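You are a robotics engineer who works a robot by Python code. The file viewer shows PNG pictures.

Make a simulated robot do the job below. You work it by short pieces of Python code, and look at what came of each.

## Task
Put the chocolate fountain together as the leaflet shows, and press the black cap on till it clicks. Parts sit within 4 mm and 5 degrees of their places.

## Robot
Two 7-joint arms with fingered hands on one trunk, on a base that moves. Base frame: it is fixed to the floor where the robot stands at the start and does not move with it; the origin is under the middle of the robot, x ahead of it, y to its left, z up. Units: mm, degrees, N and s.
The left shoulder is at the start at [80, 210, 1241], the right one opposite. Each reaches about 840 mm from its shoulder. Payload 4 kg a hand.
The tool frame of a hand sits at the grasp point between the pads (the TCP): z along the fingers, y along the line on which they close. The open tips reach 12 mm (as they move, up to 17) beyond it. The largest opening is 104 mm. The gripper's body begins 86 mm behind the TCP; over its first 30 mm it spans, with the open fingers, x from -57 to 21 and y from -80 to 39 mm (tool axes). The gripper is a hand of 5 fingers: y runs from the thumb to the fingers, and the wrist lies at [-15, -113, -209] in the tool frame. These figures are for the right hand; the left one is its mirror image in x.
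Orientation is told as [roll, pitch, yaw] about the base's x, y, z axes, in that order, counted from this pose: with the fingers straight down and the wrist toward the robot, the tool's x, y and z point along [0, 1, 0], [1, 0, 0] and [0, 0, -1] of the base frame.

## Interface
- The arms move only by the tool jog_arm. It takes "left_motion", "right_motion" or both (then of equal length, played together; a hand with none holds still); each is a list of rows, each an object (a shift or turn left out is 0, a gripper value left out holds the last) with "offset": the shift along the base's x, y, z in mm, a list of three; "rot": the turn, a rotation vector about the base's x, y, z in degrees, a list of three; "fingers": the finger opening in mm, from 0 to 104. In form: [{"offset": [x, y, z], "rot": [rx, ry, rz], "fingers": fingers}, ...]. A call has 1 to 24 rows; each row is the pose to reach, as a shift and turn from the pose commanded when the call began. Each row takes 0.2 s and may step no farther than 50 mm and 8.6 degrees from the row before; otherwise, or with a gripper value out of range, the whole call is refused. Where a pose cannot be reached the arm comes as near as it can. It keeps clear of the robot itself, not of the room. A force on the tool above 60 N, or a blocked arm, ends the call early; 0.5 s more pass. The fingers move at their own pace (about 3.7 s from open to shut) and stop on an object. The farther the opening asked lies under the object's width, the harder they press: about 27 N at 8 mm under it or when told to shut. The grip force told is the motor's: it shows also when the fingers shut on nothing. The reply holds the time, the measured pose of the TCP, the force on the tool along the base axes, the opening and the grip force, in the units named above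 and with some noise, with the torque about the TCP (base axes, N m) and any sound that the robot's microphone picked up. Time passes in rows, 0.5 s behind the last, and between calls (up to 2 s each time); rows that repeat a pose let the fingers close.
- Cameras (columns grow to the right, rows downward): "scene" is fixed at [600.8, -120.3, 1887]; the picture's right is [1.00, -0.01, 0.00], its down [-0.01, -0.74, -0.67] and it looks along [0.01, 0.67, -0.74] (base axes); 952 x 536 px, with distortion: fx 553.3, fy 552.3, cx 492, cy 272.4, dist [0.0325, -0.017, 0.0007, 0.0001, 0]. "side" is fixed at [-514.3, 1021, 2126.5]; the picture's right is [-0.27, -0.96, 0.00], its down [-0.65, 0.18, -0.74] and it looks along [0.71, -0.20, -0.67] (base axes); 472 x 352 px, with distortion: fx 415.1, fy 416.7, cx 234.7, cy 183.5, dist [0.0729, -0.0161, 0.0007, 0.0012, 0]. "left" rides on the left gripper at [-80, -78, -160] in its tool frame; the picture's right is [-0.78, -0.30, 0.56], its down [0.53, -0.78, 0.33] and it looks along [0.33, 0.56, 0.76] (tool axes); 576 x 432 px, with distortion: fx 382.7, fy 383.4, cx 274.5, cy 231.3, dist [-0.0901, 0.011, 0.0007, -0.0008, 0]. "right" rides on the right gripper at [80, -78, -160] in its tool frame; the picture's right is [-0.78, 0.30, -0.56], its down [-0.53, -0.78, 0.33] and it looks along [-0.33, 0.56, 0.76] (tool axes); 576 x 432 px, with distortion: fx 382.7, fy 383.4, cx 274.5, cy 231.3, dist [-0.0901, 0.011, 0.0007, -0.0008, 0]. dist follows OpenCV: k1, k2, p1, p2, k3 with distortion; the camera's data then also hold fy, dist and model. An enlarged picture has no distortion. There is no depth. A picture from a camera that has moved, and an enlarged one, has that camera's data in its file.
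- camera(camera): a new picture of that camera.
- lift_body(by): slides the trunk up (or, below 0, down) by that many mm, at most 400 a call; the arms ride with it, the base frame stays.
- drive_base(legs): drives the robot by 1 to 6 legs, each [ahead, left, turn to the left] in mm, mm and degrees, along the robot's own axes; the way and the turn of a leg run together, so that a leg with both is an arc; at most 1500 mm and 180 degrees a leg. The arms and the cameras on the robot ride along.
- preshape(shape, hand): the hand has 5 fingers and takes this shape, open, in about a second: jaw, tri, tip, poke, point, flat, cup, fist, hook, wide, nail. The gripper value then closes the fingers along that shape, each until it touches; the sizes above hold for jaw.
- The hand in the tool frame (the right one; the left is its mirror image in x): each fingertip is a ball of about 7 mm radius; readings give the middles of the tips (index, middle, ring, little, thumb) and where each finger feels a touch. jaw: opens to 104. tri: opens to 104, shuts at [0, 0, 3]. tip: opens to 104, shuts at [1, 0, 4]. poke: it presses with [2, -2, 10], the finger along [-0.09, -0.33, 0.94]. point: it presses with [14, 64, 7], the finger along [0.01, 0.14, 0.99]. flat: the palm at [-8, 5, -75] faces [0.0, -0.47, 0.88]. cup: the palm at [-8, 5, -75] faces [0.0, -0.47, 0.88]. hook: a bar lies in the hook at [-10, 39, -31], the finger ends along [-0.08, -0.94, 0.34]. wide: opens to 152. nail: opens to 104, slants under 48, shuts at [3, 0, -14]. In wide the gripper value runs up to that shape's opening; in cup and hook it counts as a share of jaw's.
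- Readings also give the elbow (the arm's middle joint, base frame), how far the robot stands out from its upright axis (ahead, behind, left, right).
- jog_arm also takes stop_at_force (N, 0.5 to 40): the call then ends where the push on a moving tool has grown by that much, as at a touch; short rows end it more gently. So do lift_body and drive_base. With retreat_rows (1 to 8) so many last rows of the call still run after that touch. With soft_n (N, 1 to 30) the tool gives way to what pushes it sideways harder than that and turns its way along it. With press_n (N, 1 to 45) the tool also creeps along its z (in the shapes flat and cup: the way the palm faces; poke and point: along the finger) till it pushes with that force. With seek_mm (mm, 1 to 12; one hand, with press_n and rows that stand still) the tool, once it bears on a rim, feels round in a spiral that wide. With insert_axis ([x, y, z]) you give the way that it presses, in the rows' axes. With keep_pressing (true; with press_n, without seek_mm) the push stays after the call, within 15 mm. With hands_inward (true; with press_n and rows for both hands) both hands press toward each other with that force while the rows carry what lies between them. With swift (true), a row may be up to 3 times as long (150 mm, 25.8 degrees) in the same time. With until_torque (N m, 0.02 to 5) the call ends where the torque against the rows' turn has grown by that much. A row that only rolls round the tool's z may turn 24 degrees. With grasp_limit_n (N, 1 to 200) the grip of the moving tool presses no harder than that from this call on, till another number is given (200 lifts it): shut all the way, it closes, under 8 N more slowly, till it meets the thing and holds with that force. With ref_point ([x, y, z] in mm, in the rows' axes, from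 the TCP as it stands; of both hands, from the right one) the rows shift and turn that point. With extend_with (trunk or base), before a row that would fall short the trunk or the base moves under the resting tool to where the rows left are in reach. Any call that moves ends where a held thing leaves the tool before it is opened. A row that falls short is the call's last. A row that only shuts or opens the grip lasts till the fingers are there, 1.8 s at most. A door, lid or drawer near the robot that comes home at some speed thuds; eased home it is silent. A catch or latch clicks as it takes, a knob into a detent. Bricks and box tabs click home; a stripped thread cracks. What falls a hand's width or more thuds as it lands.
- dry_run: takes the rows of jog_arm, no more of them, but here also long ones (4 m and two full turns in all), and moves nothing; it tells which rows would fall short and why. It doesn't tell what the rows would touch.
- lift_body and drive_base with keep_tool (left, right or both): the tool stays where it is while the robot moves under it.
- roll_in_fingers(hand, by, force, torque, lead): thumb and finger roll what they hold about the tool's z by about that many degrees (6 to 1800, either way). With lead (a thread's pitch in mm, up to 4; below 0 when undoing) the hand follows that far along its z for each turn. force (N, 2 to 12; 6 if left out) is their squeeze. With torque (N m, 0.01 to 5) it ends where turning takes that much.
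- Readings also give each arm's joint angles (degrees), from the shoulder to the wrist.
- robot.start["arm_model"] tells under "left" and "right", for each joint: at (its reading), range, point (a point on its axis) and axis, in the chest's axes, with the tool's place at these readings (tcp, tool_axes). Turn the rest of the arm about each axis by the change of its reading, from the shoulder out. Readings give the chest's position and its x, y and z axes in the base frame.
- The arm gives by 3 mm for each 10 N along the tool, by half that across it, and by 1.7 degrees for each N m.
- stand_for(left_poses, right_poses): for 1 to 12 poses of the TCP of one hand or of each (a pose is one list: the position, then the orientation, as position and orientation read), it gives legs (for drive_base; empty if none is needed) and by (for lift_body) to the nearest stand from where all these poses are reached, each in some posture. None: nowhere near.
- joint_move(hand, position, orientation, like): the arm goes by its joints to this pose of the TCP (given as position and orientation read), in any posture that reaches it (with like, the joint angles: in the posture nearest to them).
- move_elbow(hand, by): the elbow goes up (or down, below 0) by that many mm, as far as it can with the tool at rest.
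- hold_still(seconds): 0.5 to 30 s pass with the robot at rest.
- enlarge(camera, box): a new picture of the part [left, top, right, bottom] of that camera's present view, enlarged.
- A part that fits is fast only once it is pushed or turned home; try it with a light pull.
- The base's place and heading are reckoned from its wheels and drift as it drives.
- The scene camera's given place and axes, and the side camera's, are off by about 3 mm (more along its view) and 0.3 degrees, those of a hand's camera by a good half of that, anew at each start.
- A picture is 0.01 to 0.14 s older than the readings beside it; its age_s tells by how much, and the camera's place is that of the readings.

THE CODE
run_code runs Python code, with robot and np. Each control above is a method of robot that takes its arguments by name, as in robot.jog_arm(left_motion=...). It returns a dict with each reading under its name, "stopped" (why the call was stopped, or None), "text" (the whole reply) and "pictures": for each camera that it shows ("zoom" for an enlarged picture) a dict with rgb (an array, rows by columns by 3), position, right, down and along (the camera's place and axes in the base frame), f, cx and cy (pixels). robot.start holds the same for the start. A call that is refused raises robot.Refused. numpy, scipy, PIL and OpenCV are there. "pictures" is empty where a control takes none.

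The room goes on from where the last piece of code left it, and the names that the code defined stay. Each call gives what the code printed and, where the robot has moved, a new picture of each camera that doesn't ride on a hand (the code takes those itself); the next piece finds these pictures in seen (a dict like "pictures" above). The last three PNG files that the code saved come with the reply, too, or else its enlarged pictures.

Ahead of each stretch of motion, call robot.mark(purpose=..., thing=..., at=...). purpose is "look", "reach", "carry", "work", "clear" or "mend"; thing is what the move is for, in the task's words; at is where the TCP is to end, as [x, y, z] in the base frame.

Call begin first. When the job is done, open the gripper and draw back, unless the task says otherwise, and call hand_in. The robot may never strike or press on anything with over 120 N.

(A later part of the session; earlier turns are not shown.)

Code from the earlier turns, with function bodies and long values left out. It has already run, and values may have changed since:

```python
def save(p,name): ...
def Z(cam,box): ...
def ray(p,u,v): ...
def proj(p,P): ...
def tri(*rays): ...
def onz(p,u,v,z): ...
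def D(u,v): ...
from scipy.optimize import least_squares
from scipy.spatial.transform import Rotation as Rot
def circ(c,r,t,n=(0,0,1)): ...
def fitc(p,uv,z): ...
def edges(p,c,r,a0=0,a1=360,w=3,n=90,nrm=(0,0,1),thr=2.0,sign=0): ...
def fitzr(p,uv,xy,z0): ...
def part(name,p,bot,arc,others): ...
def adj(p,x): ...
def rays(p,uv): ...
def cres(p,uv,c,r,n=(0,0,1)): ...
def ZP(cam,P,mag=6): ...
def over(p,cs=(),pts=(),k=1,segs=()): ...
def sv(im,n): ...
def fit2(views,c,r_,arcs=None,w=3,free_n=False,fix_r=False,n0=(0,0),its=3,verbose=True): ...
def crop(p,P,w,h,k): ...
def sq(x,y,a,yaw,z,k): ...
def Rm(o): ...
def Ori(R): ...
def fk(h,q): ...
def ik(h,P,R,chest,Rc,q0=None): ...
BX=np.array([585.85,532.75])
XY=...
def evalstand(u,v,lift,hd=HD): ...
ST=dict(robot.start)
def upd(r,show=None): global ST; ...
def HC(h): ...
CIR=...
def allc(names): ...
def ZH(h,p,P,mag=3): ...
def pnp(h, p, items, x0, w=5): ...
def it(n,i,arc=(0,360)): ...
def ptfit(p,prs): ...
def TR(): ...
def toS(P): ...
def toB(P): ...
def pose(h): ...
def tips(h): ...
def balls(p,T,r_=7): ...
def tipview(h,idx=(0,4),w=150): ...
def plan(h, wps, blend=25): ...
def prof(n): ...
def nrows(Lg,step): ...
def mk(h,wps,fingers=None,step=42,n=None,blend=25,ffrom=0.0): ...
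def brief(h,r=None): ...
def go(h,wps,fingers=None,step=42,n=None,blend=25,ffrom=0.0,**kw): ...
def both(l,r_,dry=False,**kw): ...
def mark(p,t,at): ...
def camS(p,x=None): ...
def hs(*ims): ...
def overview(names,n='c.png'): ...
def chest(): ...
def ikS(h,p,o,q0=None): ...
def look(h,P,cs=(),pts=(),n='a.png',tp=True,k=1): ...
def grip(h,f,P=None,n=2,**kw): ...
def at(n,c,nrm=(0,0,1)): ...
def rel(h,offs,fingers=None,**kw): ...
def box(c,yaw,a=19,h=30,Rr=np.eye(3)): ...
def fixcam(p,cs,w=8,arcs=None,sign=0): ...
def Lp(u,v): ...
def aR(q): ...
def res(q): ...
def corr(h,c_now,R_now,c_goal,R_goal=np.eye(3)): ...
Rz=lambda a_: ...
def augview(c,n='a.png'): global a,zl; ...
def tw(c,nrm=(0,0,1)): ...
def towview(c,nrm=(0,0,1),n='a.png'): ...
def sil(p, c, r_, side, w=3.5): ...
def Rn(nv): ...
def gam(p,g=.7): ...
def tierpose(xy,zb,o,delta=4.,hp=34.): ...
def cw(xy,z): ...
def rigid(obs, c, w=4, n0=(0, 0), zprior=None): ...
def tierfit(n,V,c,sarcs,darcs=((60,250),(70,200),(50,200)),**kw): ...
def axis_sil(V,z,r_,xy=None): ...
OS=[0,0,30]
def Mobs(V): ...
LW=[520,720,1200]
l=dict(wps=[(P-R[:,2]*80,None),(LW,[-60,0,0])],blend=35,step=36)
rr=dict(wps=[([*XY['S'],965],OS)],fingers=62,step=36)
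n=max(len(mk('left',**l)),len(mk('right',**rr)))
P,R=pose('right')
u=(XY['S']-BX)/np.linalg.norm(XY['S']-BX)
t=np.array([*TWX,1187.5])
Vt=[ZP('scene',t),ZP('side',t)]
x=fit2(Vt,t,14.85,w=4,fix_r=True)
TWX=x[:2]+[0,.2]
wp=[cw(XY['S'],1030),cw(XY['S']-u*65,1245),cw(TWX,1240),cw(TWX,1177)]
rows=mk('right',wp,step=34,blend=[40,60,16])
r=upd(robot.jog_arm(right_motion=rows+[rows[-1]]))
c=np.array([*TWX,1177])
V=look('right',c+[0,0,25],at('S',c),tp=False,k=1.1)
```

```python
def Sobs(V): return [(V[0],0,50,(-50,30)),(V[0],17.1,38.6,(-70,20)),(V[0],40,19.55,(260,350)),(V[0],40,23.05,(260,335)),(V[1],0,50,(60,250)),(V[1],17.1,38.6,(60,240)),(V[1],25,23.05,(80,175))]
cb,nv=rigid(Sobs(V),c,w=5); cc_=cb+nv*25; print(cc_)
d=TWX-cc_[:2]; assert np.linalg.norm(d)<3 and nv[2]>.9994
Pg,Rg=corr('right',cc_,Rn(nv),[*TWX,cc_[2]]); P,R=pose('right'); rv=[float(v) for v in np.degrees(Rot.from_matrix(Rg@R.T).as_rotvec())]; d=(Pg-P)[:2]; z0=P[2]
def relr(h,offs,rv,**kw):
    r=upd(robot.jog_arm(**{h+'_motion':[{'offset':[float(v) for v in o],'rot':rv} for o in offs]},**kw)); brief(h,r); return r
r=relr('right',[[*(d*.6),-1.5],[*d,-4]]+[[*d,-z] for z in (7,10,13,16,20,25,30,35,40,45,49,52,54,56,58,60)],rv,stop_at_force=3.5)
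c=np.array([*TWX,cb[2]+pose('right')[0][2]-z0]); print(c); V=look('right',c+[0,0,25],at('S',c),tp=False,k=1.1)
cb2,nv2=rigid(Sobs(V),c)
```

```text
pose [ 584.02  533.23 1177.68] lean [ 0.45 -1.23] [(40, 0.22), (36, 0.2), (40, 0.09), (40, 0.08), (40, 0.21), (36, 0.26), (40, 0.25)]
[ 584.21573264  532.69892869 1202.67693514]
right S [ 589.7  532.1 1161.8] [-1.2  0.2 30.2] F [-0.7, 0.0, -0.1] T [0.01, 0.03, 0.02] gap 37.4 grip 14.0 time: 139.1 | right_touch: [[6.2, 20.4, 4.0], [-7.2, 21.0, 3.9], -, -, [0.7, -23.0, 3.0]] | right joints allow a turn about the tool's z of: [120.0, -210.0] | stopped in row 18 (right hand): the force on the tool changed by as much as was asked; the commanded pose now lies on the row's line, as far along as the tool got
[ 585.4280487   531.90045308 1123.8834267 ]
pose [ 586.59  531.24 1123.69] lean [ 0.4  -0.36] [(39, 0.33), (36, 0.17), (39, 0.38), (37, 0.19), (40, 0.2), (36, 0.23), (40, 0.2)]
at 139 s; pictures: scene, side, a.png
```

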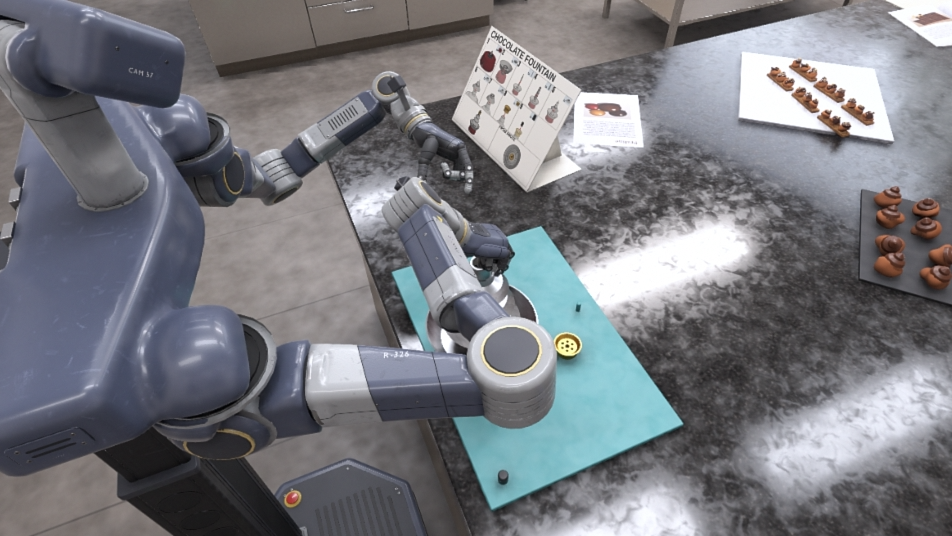

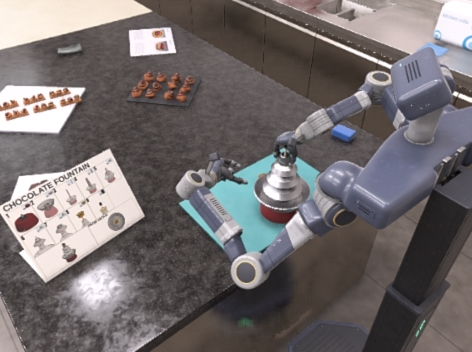

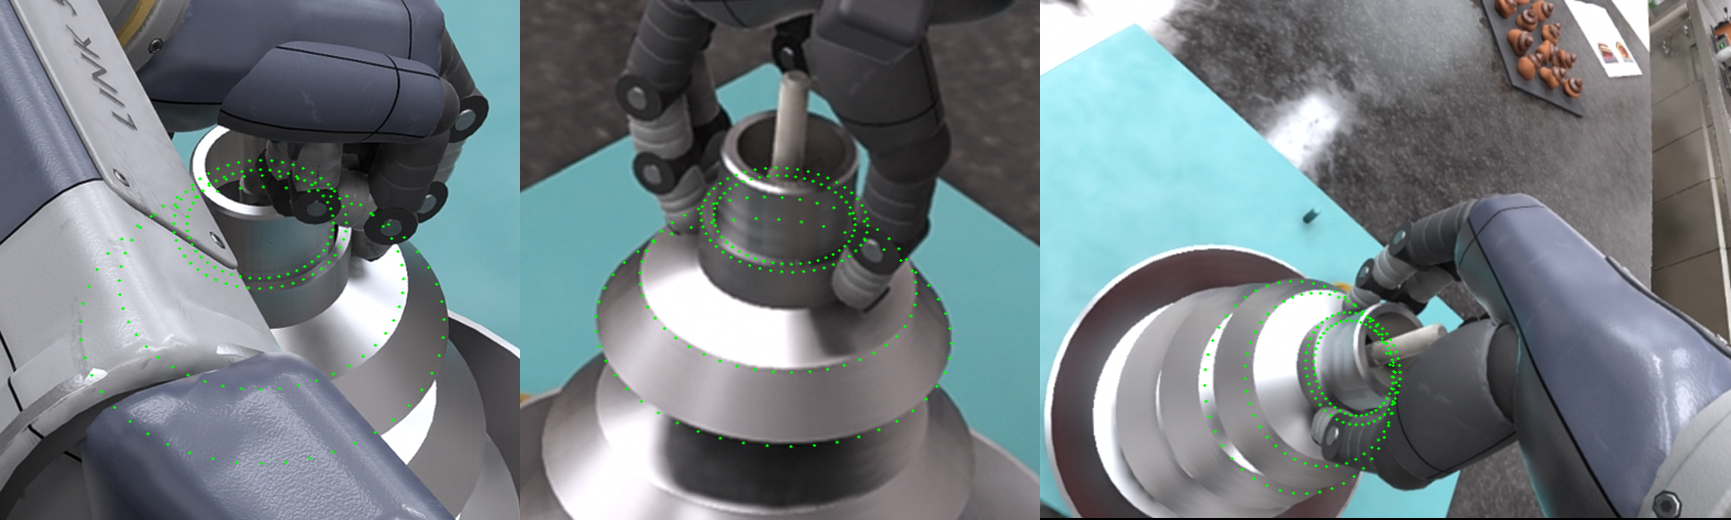

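```python
mark('clear','small tier',[*TWX,1250])
r=rel('right',[[-.6,.3,0]],fingers=66,grasp_limit_n=200)
P,_=pose('right'); OC=[0,0,88]
wp=[([P[0],P[1],1262],None),([*(XY['crown']+[4,-4]),1235],OC),([*XY['crown'],956],OC)]
rows=mk('right',wp,fingers=74,step=40,blend=[24,70]); t=robot.dry_run(right_motion=rows)['text']; print(len(rows),t)
t2=robot.dry_run(right_motion=mk('right',wp[:2]+[([*XY['crown'],928],OC)],n=24))['text']; print(t2)
if t.startswith('every') and t2.startswith('every'):
    mark('reach','crown',[*XY['crown'],931])
    r=upd(robot.jog_arm(right_motion=rows)); brief('right',r); print(ST['right_elbow'],ST['right_joint angles'],ST['right_fingertips'])
    V=look('right',[*XY['crown'],929],allc(['crown']),k=1.3)
```

```text
right S [ 587.9  533.2 1162.5] [-1.2  0.2 30.2] F [-0.5, -0.3, 0.2] T [0.01, 0.01, 0.0] gap 65.9 grip 0.1 time: 140.6 | right joints allow a turn about the tool's z of: [120.0, -210.0]
20 every row is in reach
right fingertips at the last pose, as now bent (base frame): [[751.0, 567.0, 955.0], [769.0, 566.0, 955.0], [783.0, 520.0, 1016.0], [795.0, 517.0, 1022.0], [756.0, 485.0, 956.0]]
every row is in reach
right fingertips at the last pose, as now bent (base frame): [[751.0, 567.0, 927.0], [769.0, 566.0, 927.0], [783.0, 520.0, 988.0], [795.0, 517.0, 994.0], [756.0, 485.0, 928.0]]
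right S [764.6 537.  952.9] [ 0.1  0.1 87.7] F [-0.1, 0.4, 0.6] T [0.0, 0.02, 0.02] gap 72.9 grip 0.0 time: 145.3 | right joints allow a turn about the tool's z of: [140.0, -20.0]
[582.1, 178.2, 1220.9] [16.2, 62.0, -75.3, 42.1, 89.5, -52.2, -51.9] [[9.0, 44.3, 4.1], [-8.8, 43.7, 3.9], [-25.0, -7.1, -54.5], [-36.3, -7.1, -62.8], [0.5, -44.3, 2.9]]
at 145 s; pictures: scene, side, a.png
```

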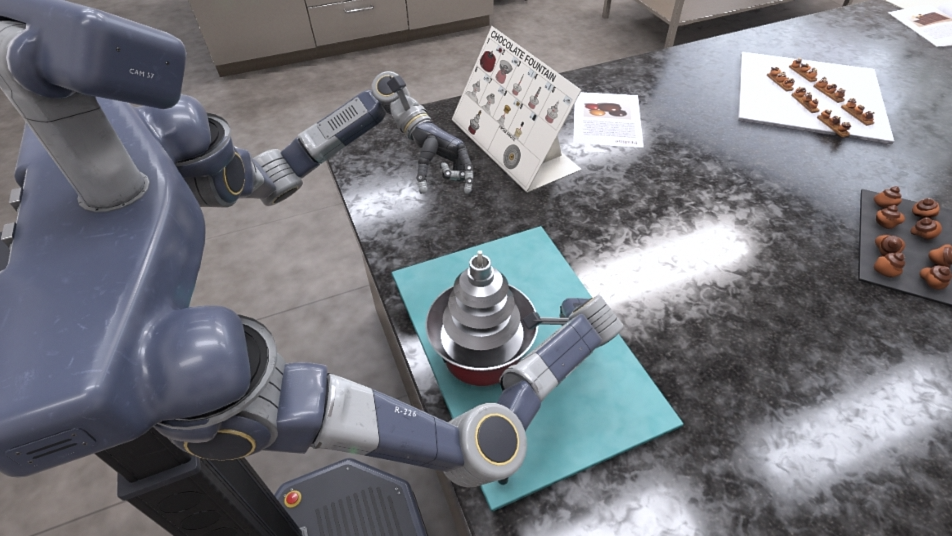

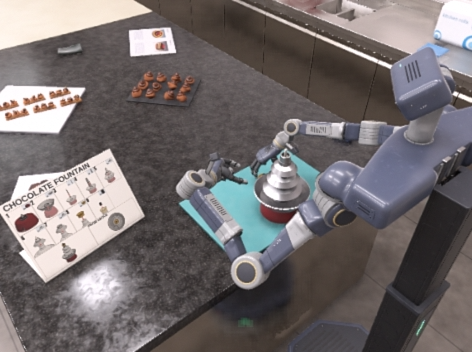

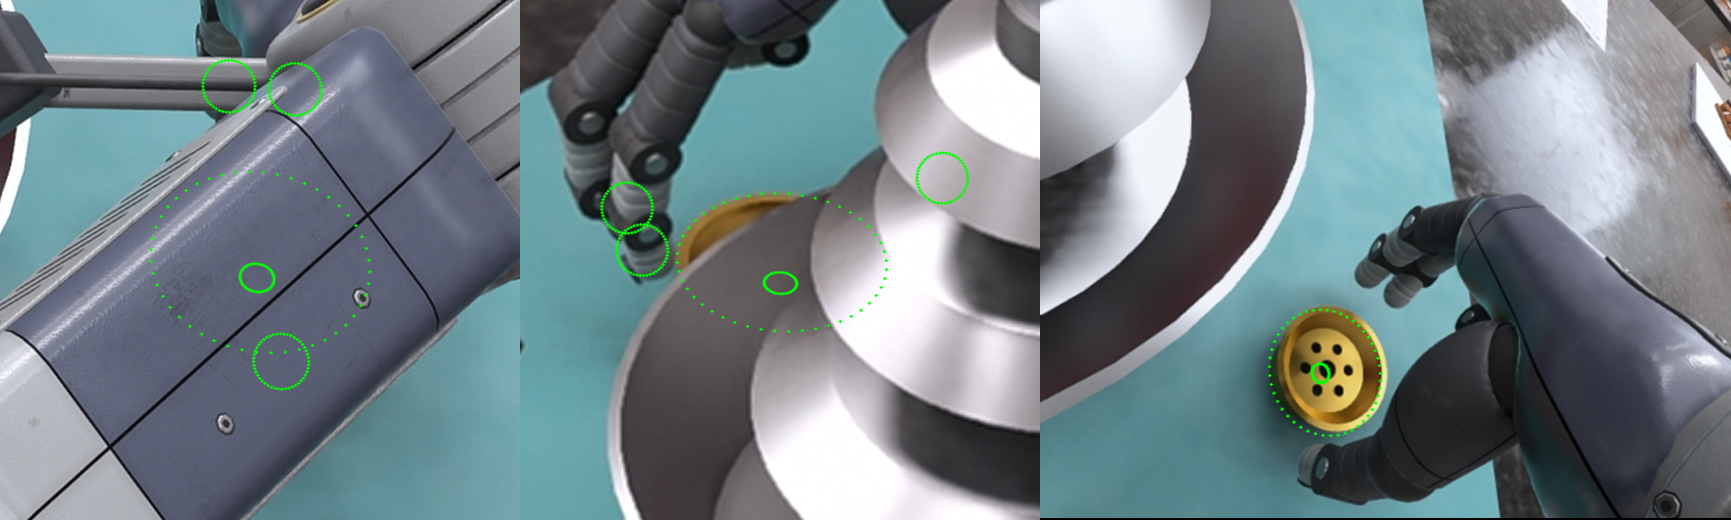

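```python
r=rel('right',[[0,.2,-4],[-.3,.5,-9],[-.4,.7,-14],[-.4,.7,-19],[-.4,.7,-22],[-.4,.7,-23.8]],stop_at_force=3)
V=look('right',[*XY['crown'],929],allc(['crown']),k=1.3,n='b.png')
P,_=pose('right')
if r['stopped'] is None and abs(P[2]-930.5)<2.2:
    r=grip('right',0,n=2,grasp_limit_n=12)
    V=look('right',[*XY['crown'],929],allc(['crown']),k=1.3)
t=np.array([*TWX,1187.5]); Vt=[ZP('scene',t),ZP('side',t)]; x=fit2(Vt,t,14.85,w=4,fix_r=True); print(axis_sil(Vt,1172,19)); print(axis_sil(Vt,1206,4,BX))
```

```text
right S [764.4 537.4 931.6] [ 0.1  0.1 87.7] F [1.0, -0.2, -0.2] T [0.02, 0.01, 0.03] gap 72.9 grip 0.0 time: 147.0 | right joints allow a turn about the tool's z of: [130.0, -20.0]
right S [764.4 537.5 931.6] [ 0.1  0.1 87.7] F [0.2, 0.3, -0.1] T [0.03, 0.01, -0.02] gap 44.0 grip 11.2 time: 149.1 | left_mean force: [-0.18, 0.26, 0.07] | right_mean force: [0.02, 0.12, 0.04] | right_touch: [[8.3, 24.1, -1.5], [-8.5, 23.7, 1.3], -, -, [1.1, -28.1, -1.5]] | right joints allow a turn about the tool's z of: [130.0, -20.0]
[[8.8, 27.1, 4.2], [-9.0, 28.4, 3.2], [-23.2, -7.7, -61.7], [-36.1, -7.7, -68.4], [0.3, -31.9, 3.1]]
[ 585.47  531.65 1187.61   14.85] tilt [ 0. -0.] [55, 52] res 0.22
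  r 19.07 176.2 97.5  r 18.93 17.5 64.3[585.50539401 531.78318761]
  r 3.9 71.7 40.9  r 4.72 142.9 18.7[585.26394988 532.0525061 ]
at 149 s; pictures: scene, side, b.png, a.png
```

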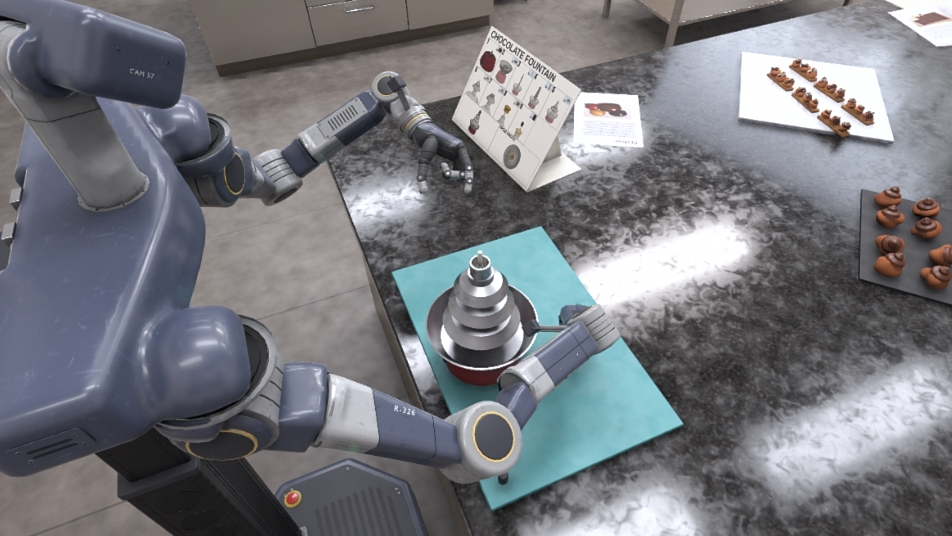

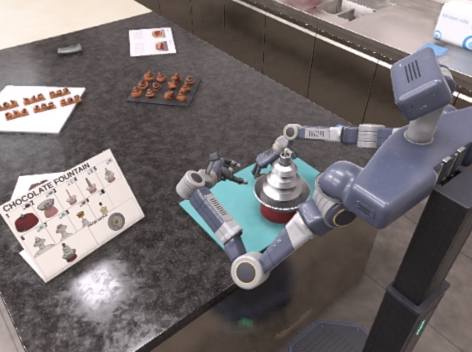

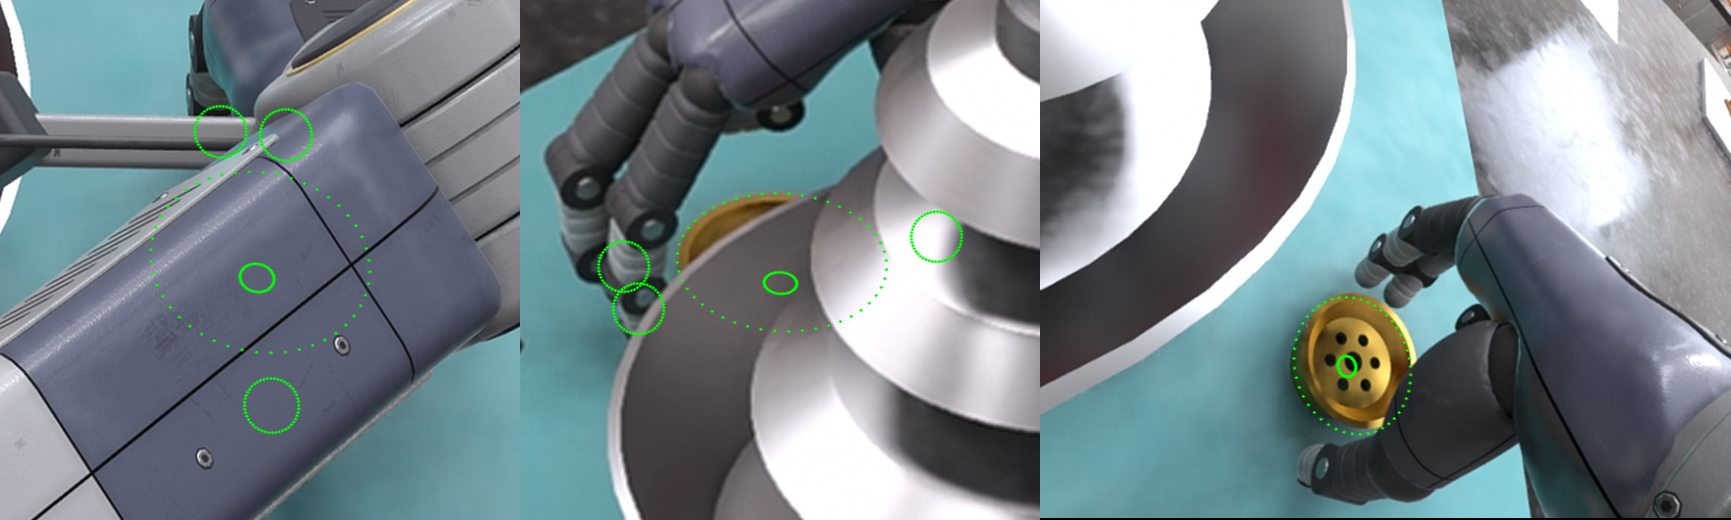

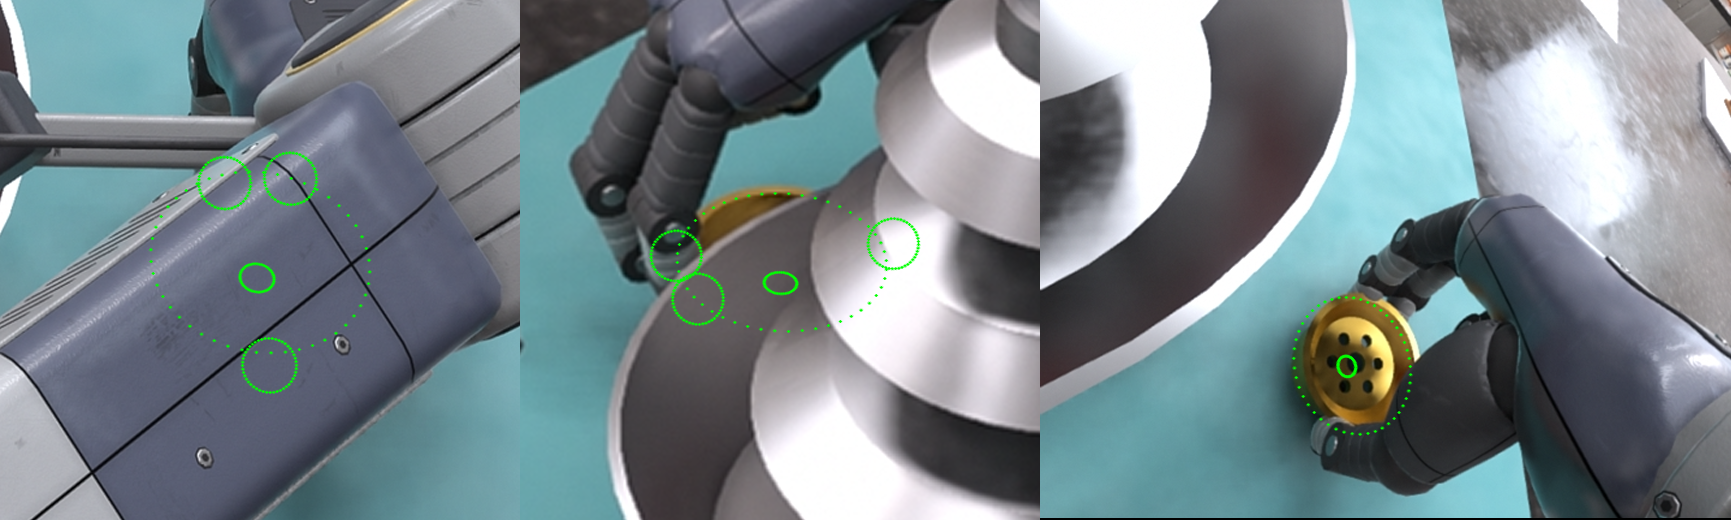

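```python
TWX=np.array([585.48,531.8])
top=np.array([*BX,1213.4]); a=crop(ZP('scene',top),top,100,100,5); b=crop(ZP('side',top),top,50,50,10)
sv(hs(over(a,[],[top]),over(b,[],[top])),'b.png')
P,R=pose('right'); off=np.array([0,2,24.5])
wp=[([P[0]+3,P[1],1100],None),cw(XY['crown']-[40,0],1250),cw(TWX,1242),cw(TWX,1222)]
rows=mk('right',wp,step=34,blend=[40,60,14]); t=robot.dry_run(right_motion=rows)['text']; print(len(rows),t)
t2=robot.dry_run(right_motion=mk('right',wp[:3]+[cw(TWX,1170)],n=24))['text']; print(t2)
if t.startswith('every') and t2.startswith('every'):
    mark('carry','crown onto the tower',cw(TWX,1174)[0])
    r=upd(robot.jog_arm(right_motion=rows+[rows[-1]])); brief('right',r); print(ST['right_elbow'],ST['right_joint angles'],ST['right_fingertips'])
    c=np.array([*TWX,1222]); CIR['crown']=[(24.1,29.1),(16.1,4.55),(0,23.03)]
    V=look('right',c+[0,0,10],at('crown',c),tp=False,k=1.3)
    zl=camS(ZH('left',camS(HC('left')),c,3)); sv(over(zl,at('crown',c)+[([*TWX,1187.5],14.85)],k=2),'c.png')
```

```text
17 every row is in reach
right fingertips at the last pose, as now bent (base frame): [[571.0, 552.0, 1246.0], [589.0, 552.0, 1247.0], [602.0, 517.0, 1312.0], [614.0, 515.0, 1318.0], [577.0, 493.0, 1247.0]]
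every row is in reach
right fingertips at the last pose, as now bent (base frame): [[571.0, 552.0, 1194.0], [589.0, 552.0, 1195.0], [602.0, 517.0, 1260.0], [614.0, 515.0, 1266.0], [577.0, 493.0, 1195.0]]
right S [ 585.6  534.  1244.6] [ 0.1  0.1 87.6] F [-0.3, 0.2, -0.2] T [-0.06, 0.0, 0.0] gap 43.3 grip 11.4 time: 153.0 | right_touch: [[8.1, 24.9, -1.2], [-8.4, 24.2, 1.9], -, -, [1.2, -27.8, -2.0]] | right joints allow a turn about the tool's z of: [120.0, -110.0]
[613.4, 126.4, 1361.5] [27.3, 90.7, -70.4, 95.7, 90.0, -72.6, 4.4] [[9.3, 28.7, 4.2], [-8.8, 27.3, 3.8], [-25.1, -4.0, -66.4], [-37.9, -6.1, -70.2], [-0.5, -31.3, 3.0]]
at 153 s; pictures: scene, side, b.png, a.png, c.png
```

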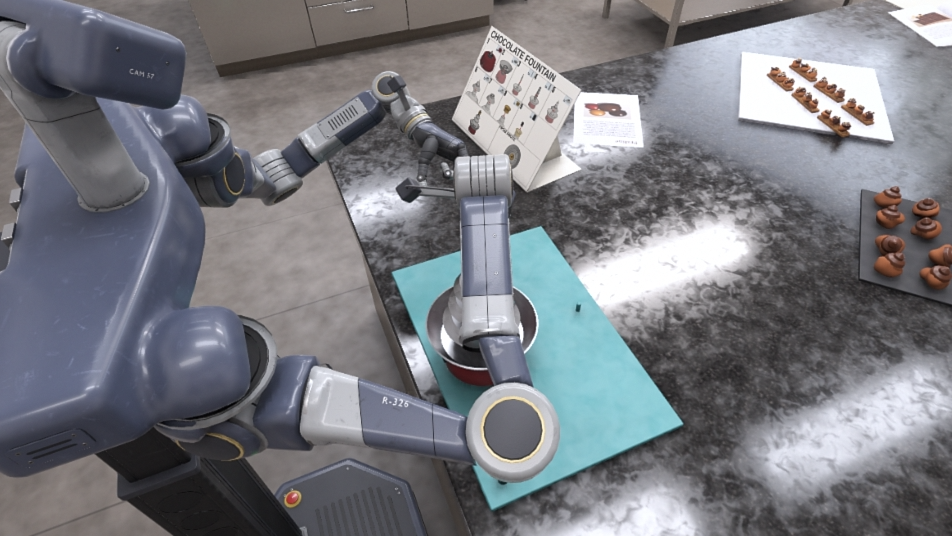

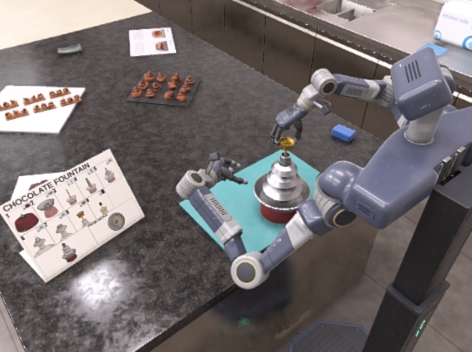

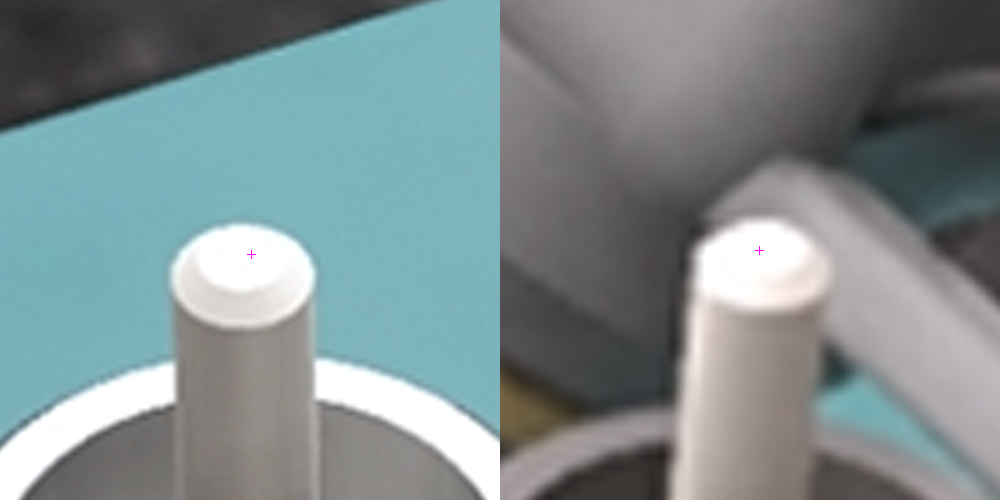

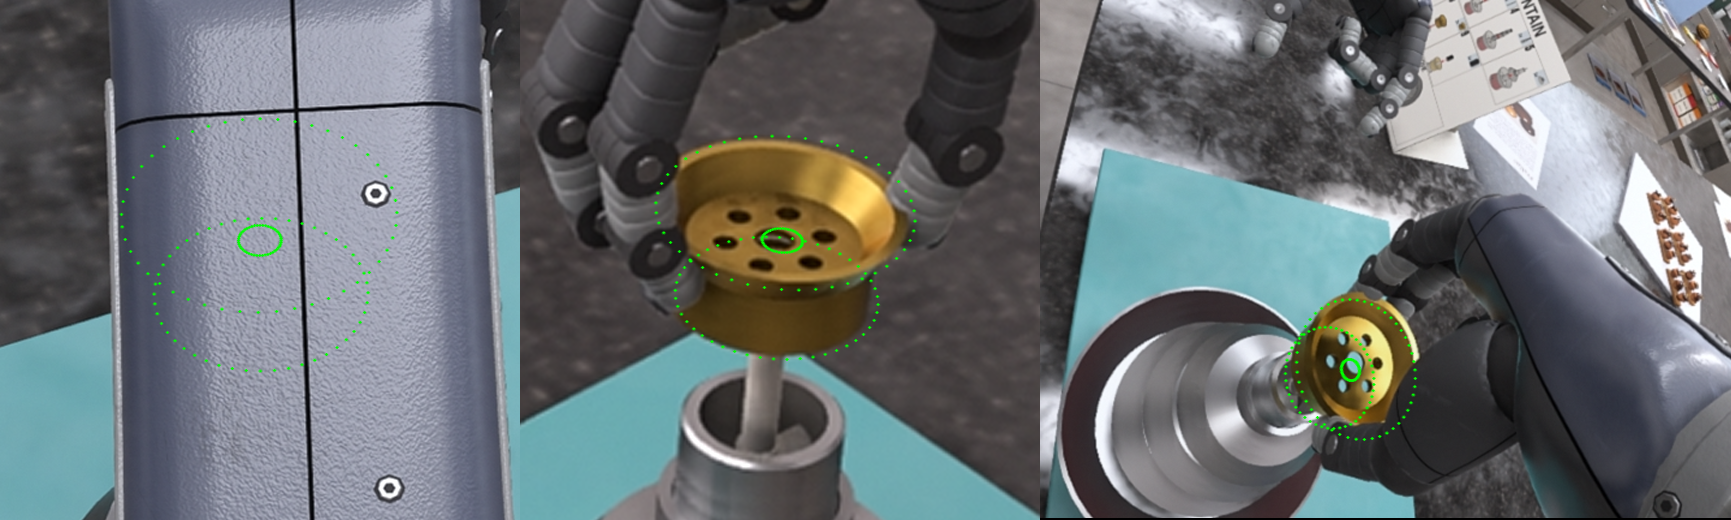

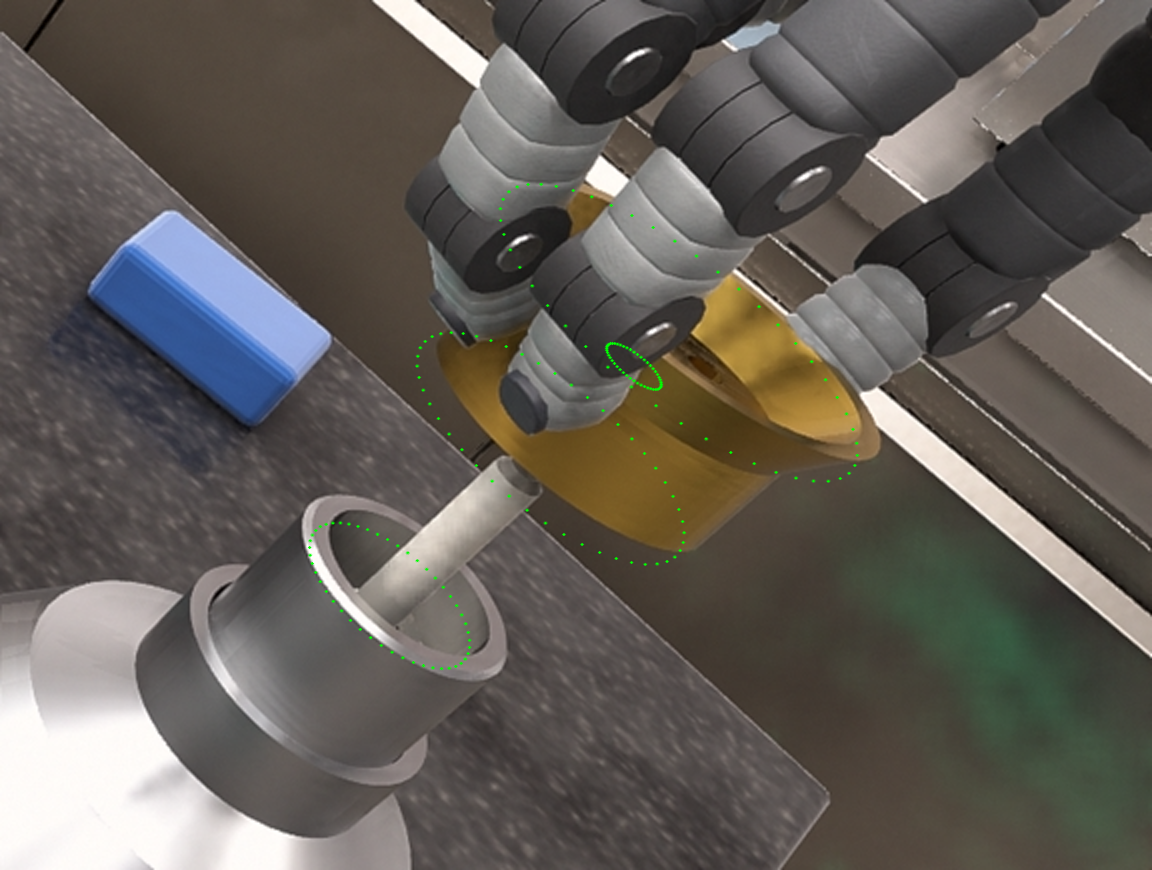

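```python
PIN=np.array([585.4,532.6])
prs=[([*TWX,1187.5],(409,580)),([*PIN,1213.4],(521,475))]
f=least_squares(lambda x:np.r_[np.concatenate([proj(adj(zl,x),P_)[0]-(np.array(uv)/2-.25) for P_,uv in prs]),x[:3]/1.5,x[3:]/.2],np.zeros(6)); XL=f.x; print(XL.round(2),f.fun[:4].round(1))
zl2=adj(zl,XL)
def Cobs(V,zl2): return [(V[1],24.1,29.1,(-65,25)),(V[1],0,23.03,(100,235)),(V[1],16.1,4.55,(0,360)),(V[1],24.1,29.1,(120,215)),(zl2,0,23.03,(40,195)),(zl2,24.1,29.1,(190,245))]
cb,nv=rigid(Cobs(V,zl2),c+[1,1.3,0],w=6,n0=(.04,0))
zr=camS(ZH('right',V[2],c+[0,0,16],3))
b=crop(V[1],c+[0,0,8],130,130,5)
sv(hs(over(b,at('crown',cb,nv)),over(zl2,at('crown',cb,nv)+[([*TWX,1187.5],14.85),([*PIN,1212],4)],k=1.8)),'a.png')
rigid([(zr,24.1,29.1,(110,230)),(zr,16.1,4.55,(0,360)),(zr,16.1,20,(0,360)),(zr,24.1,29.1,(0,50))],cb+[1,0,0],w=10,n0=nv[:2]); sv(over(zr,at('crown',cb,nv),k=1.5),'b.png')
```

```text
[-0.29  1.47 -1.01  0.2   0.09  0.04] [-1.2  1.5  0.9 -1.4]
pose [ 583.94  534.91 1223.3 ] lean [ 2.34 -3.34] [(40, 0.07), (39, 0.19), (40, 0.12), (38, 0.23), (39, 0.28), (39, 0.11)]
pose [ 585.62  536.43 1223.49] lean [ 2.76 -3.37] [(36, 0.11), (37, 0.8), (40, 0.15), (18, 0.1)]
at 153 s; pictures: a.png, b.png
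```

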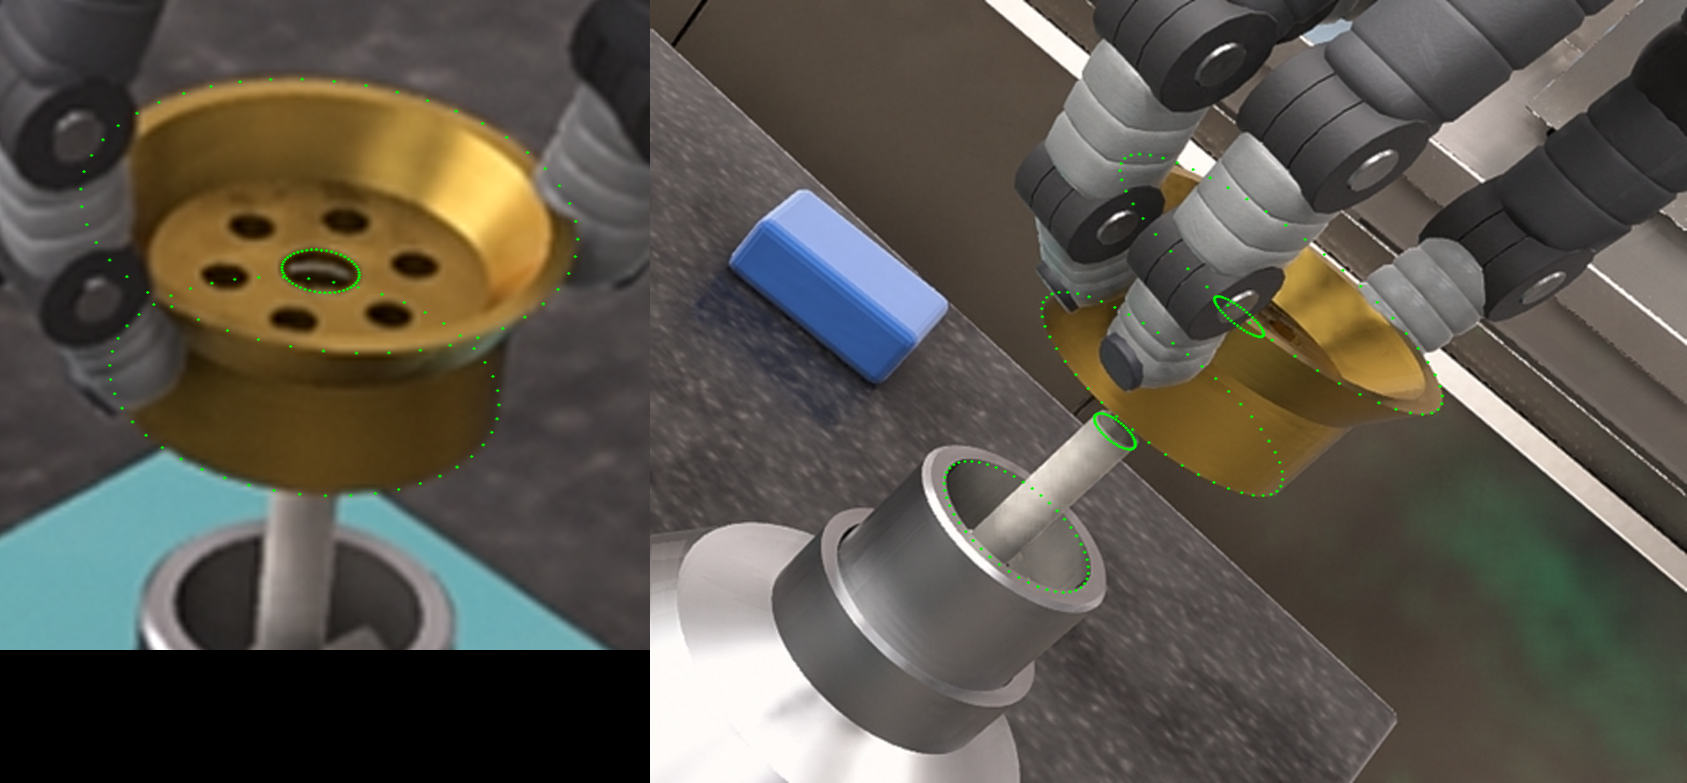

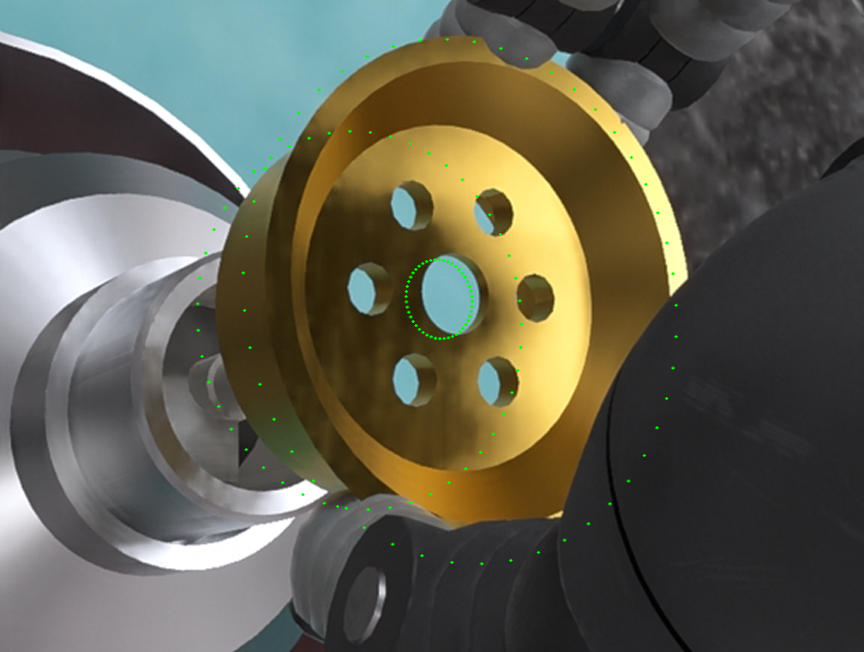

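```python
nv=np.array([np.radians(2.5),np.radians(-3.35),1]); nv/=np.linalg.norm(nv)
Pg,Rg=corr('right',cb+nv*13,Rn(nv),[*PIN,1205+13])
r=go('right',[(Pg,Rg)],n=5)
c=np.array([*PIN,1205]); V=[None,ZP('side',c+[0,0,10])]; zl2=adj(camS(ZH('left',camS(HC('left')),c,3)),XL)
def leftfix(zl): 
    x=fixcam(zl,[([*TWX,1187.5],14.85),([*TWX,1163.3],23.05)],w=3,arcs=[(30,220),(40,190)]); return adj(zl,x)
LREF={k:adj(zl,XL)[k] for k in('position','right','down','along')}
def ZL(c,mag=3):
    z=ZH('left',camS(HC('left')),c,mag); z.update(LREF); return z
zl2=ZL(c)
cb,nv=rigid(Cobs(V,zl2),c,w=5); print(cb+nv*13)
b=crop(V[1],c+[0,0,8],130,130,5)
sv(hs(over(b,at('crown',cb,nv)),over(zl2,at('crown',cb,nv)+[([*TWX,1187.5],14.85),([*PIN,1212],4)],k=1.8)),'a.png')
```

```text
right S [ 585.5  533.4 1227.8] [-2.5  3.  87.6] F [0.3, 0.1, -0.4] T [0.04, 0.01, 0.04] gap 43.3 grip 12.0 time: 154.1 | right_touch: [[8.6, 25.1, -1.3], [-7.8, 23.5, 1.7], -, -, [0.6, -28.4, -2.1]] | right joints allow a turn about the tool's z of: [120.0, -110.0]
pose [ 584.39  533.63 1205.98] lean [0.19 0.28] [(40, 0.09), (40, 0.09), (40, 0.13), (39, 0.2), (34, 1.29), (40, 0.15)]
[ 584.43389505  533.69623858 1218.9803347 ]
at 154 s; pictures: scene, side, a.png
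```

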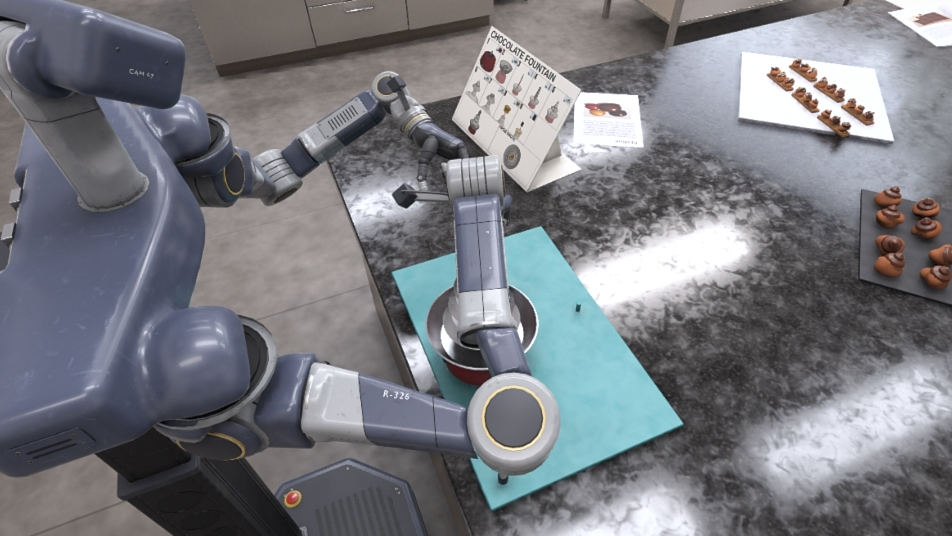

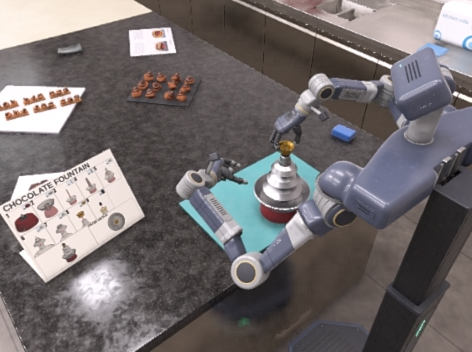

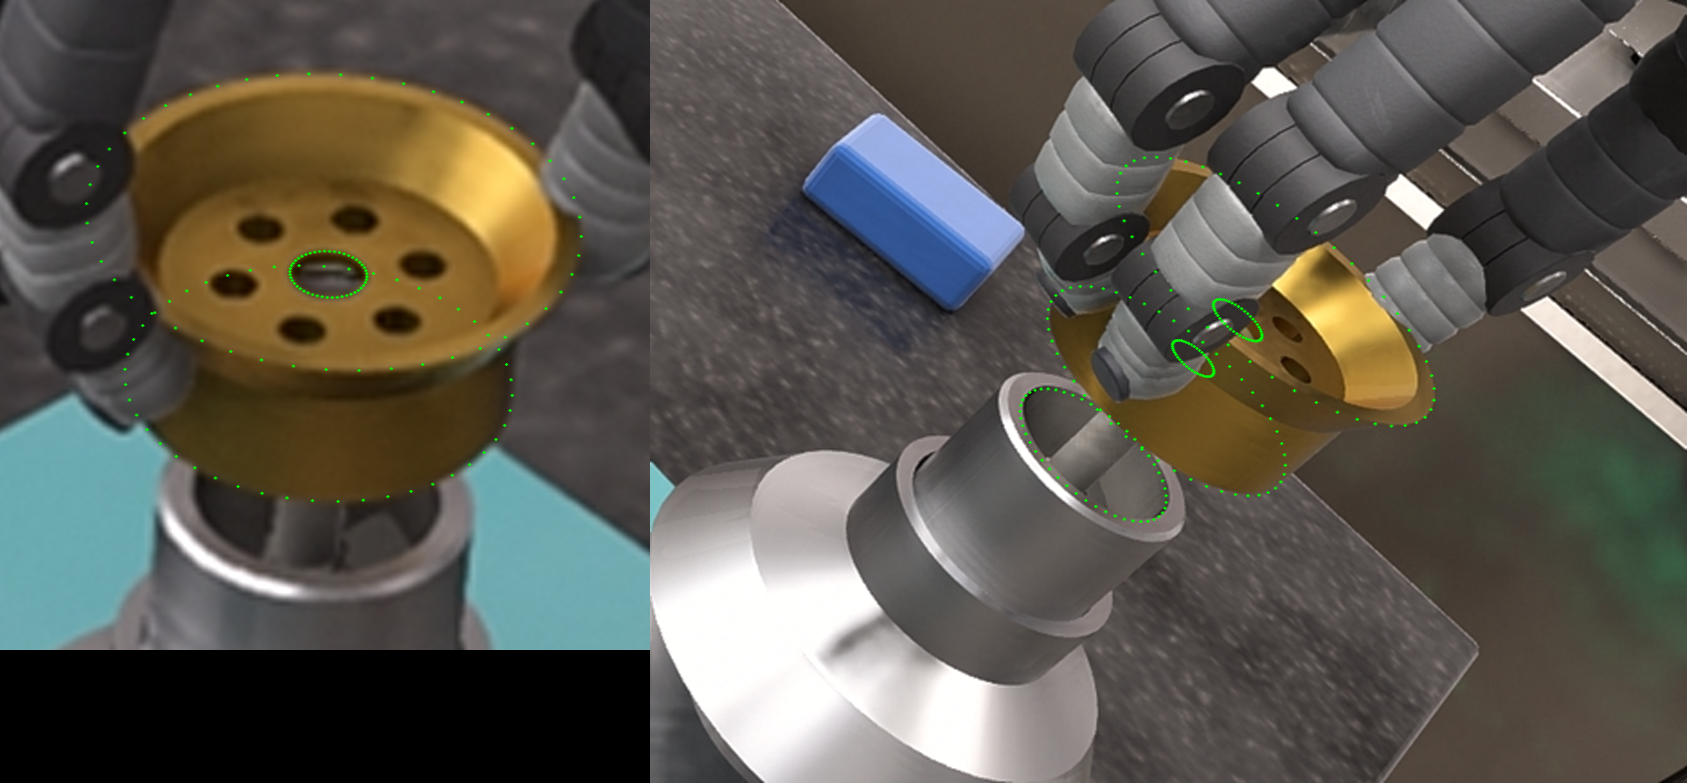

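```python
zr=camS(ZH('right',camS(HC('right')),c+[0,0,-10],2.5))
sv(over(zr,at('crown',cb,nv)+[([*TWX,1187.5],14.85),([*TWX,1163.3],23.05),([*TWX,1148.3],23.05)],k=2),'a.png')
c1,n1=rigid([(zr,24.1,29.1,(110,230)),(zr,16.1,20,(0,360)),(zr,24.1,29.1,(0,50))],cb+[1.7,1.5,0],w=8,n0=nv[:2],zprior=.02)
for z_,r_ in[(1187.5,14.85),(1163.3,23.05),(1148.3,23.05),(1140.4,38.6)]:
    q=np.r_[TWX+[1.3,1.3]]
    for w in (6,3):
        E=edges(zr,[*q,z_],r_,150,290,w=w,thr=4); q=least_squares(lambda q:cres(zr,E,[*q,z_],r_),q,loss='cauchy',f_scale=.4); e=np.median(abs(q.fun)); q=q.x
    print(z_,q.round(2),len(E),round(e,2))
```

```text
pose [ 586.36  536.16 1205.98] lean [-0.04 -0.29] [(36, 0.15), (40, 0.18), (18, 0.11)]
1187.5 [587.46 533.97] 52 0.51
1163.3 [588.12 533.72] 88 0.11
1148.3 [588.11 533.73] 90 0.08
1140.4 [588.06 533.73] 83 0.12
at 154 s; pictures: a.png
```

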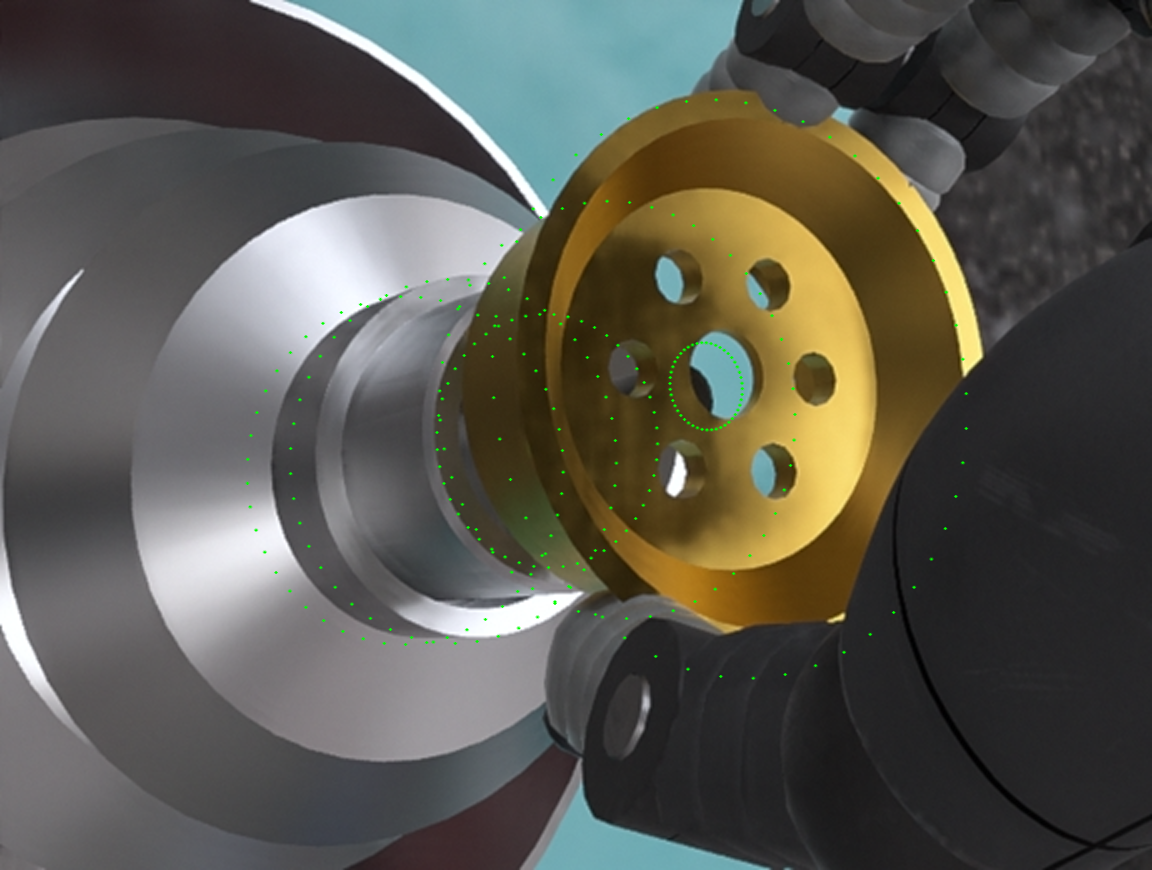

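```python
d=np.array([1.0,-1.3]); d2=d+[0,-.4]; z0=pose('right')[0][2]
r=rel('right',[[*(d*.7),-1],[*d,-2.5],[*d,-4.5],[*d,-6.5],[*d,-9],[*d,-12],[*d2,-15],[*d2,-18],[*d2,-21],[*d2,-24.5],[*d2,-28],[*d2,-31],[*d2,-33],[*d2,-35],[*d2,-37]],stop_at_force=3)
c=np.array([*TWX,cb[2]+pose('right')[0][2]-z0]); print(c)
V=[None,ZP('side',c+[0,0,10])]; zl2=ZL(c)
cb,nv=rigid(Cobs(V,zl2)[:2]+Cobs(V,zl2)[3:],c,w=5)
b=crop(V[1],c+[0,0,8],130,130,5)
sv(hs(over(b,at('crown',cb,nv)),over(zl2,at('crown',cb,nv)+[([*PIN,1212],4)],k=1.8)),'a.png')
```

```text
right S [ 585.3  533.  1196.5] [-2.5  3.  87.6] F [0.2, -0.5, 0.3] T [0.0, -0.02, -0.02] gap 42.7 grip 12.1 time: 157.5 | right_touch: [[8.4, 24.6, 0.0], [-8.1, 22.9, 1.6], -, -, [1.5, -27.9, -4.2]] | right joints allow a turn about the tool's z of: [160.0, -120.0] | stopped in row 14 (right hand): the force on the tool changed by as much as was asked; the commanded pose now lies on the row's line, as far along as the tool got
[ 585.48        531.8        1174.68055581]
pose [ 585.    532.53 1176.3 ] lean [ 0.6  -0.81] [(40, 0.13), (39, 0.52), (34, 1.03), (38, 0.27), (39, 0.22)]
at 158 s; pictures: scene, side, a.png
```

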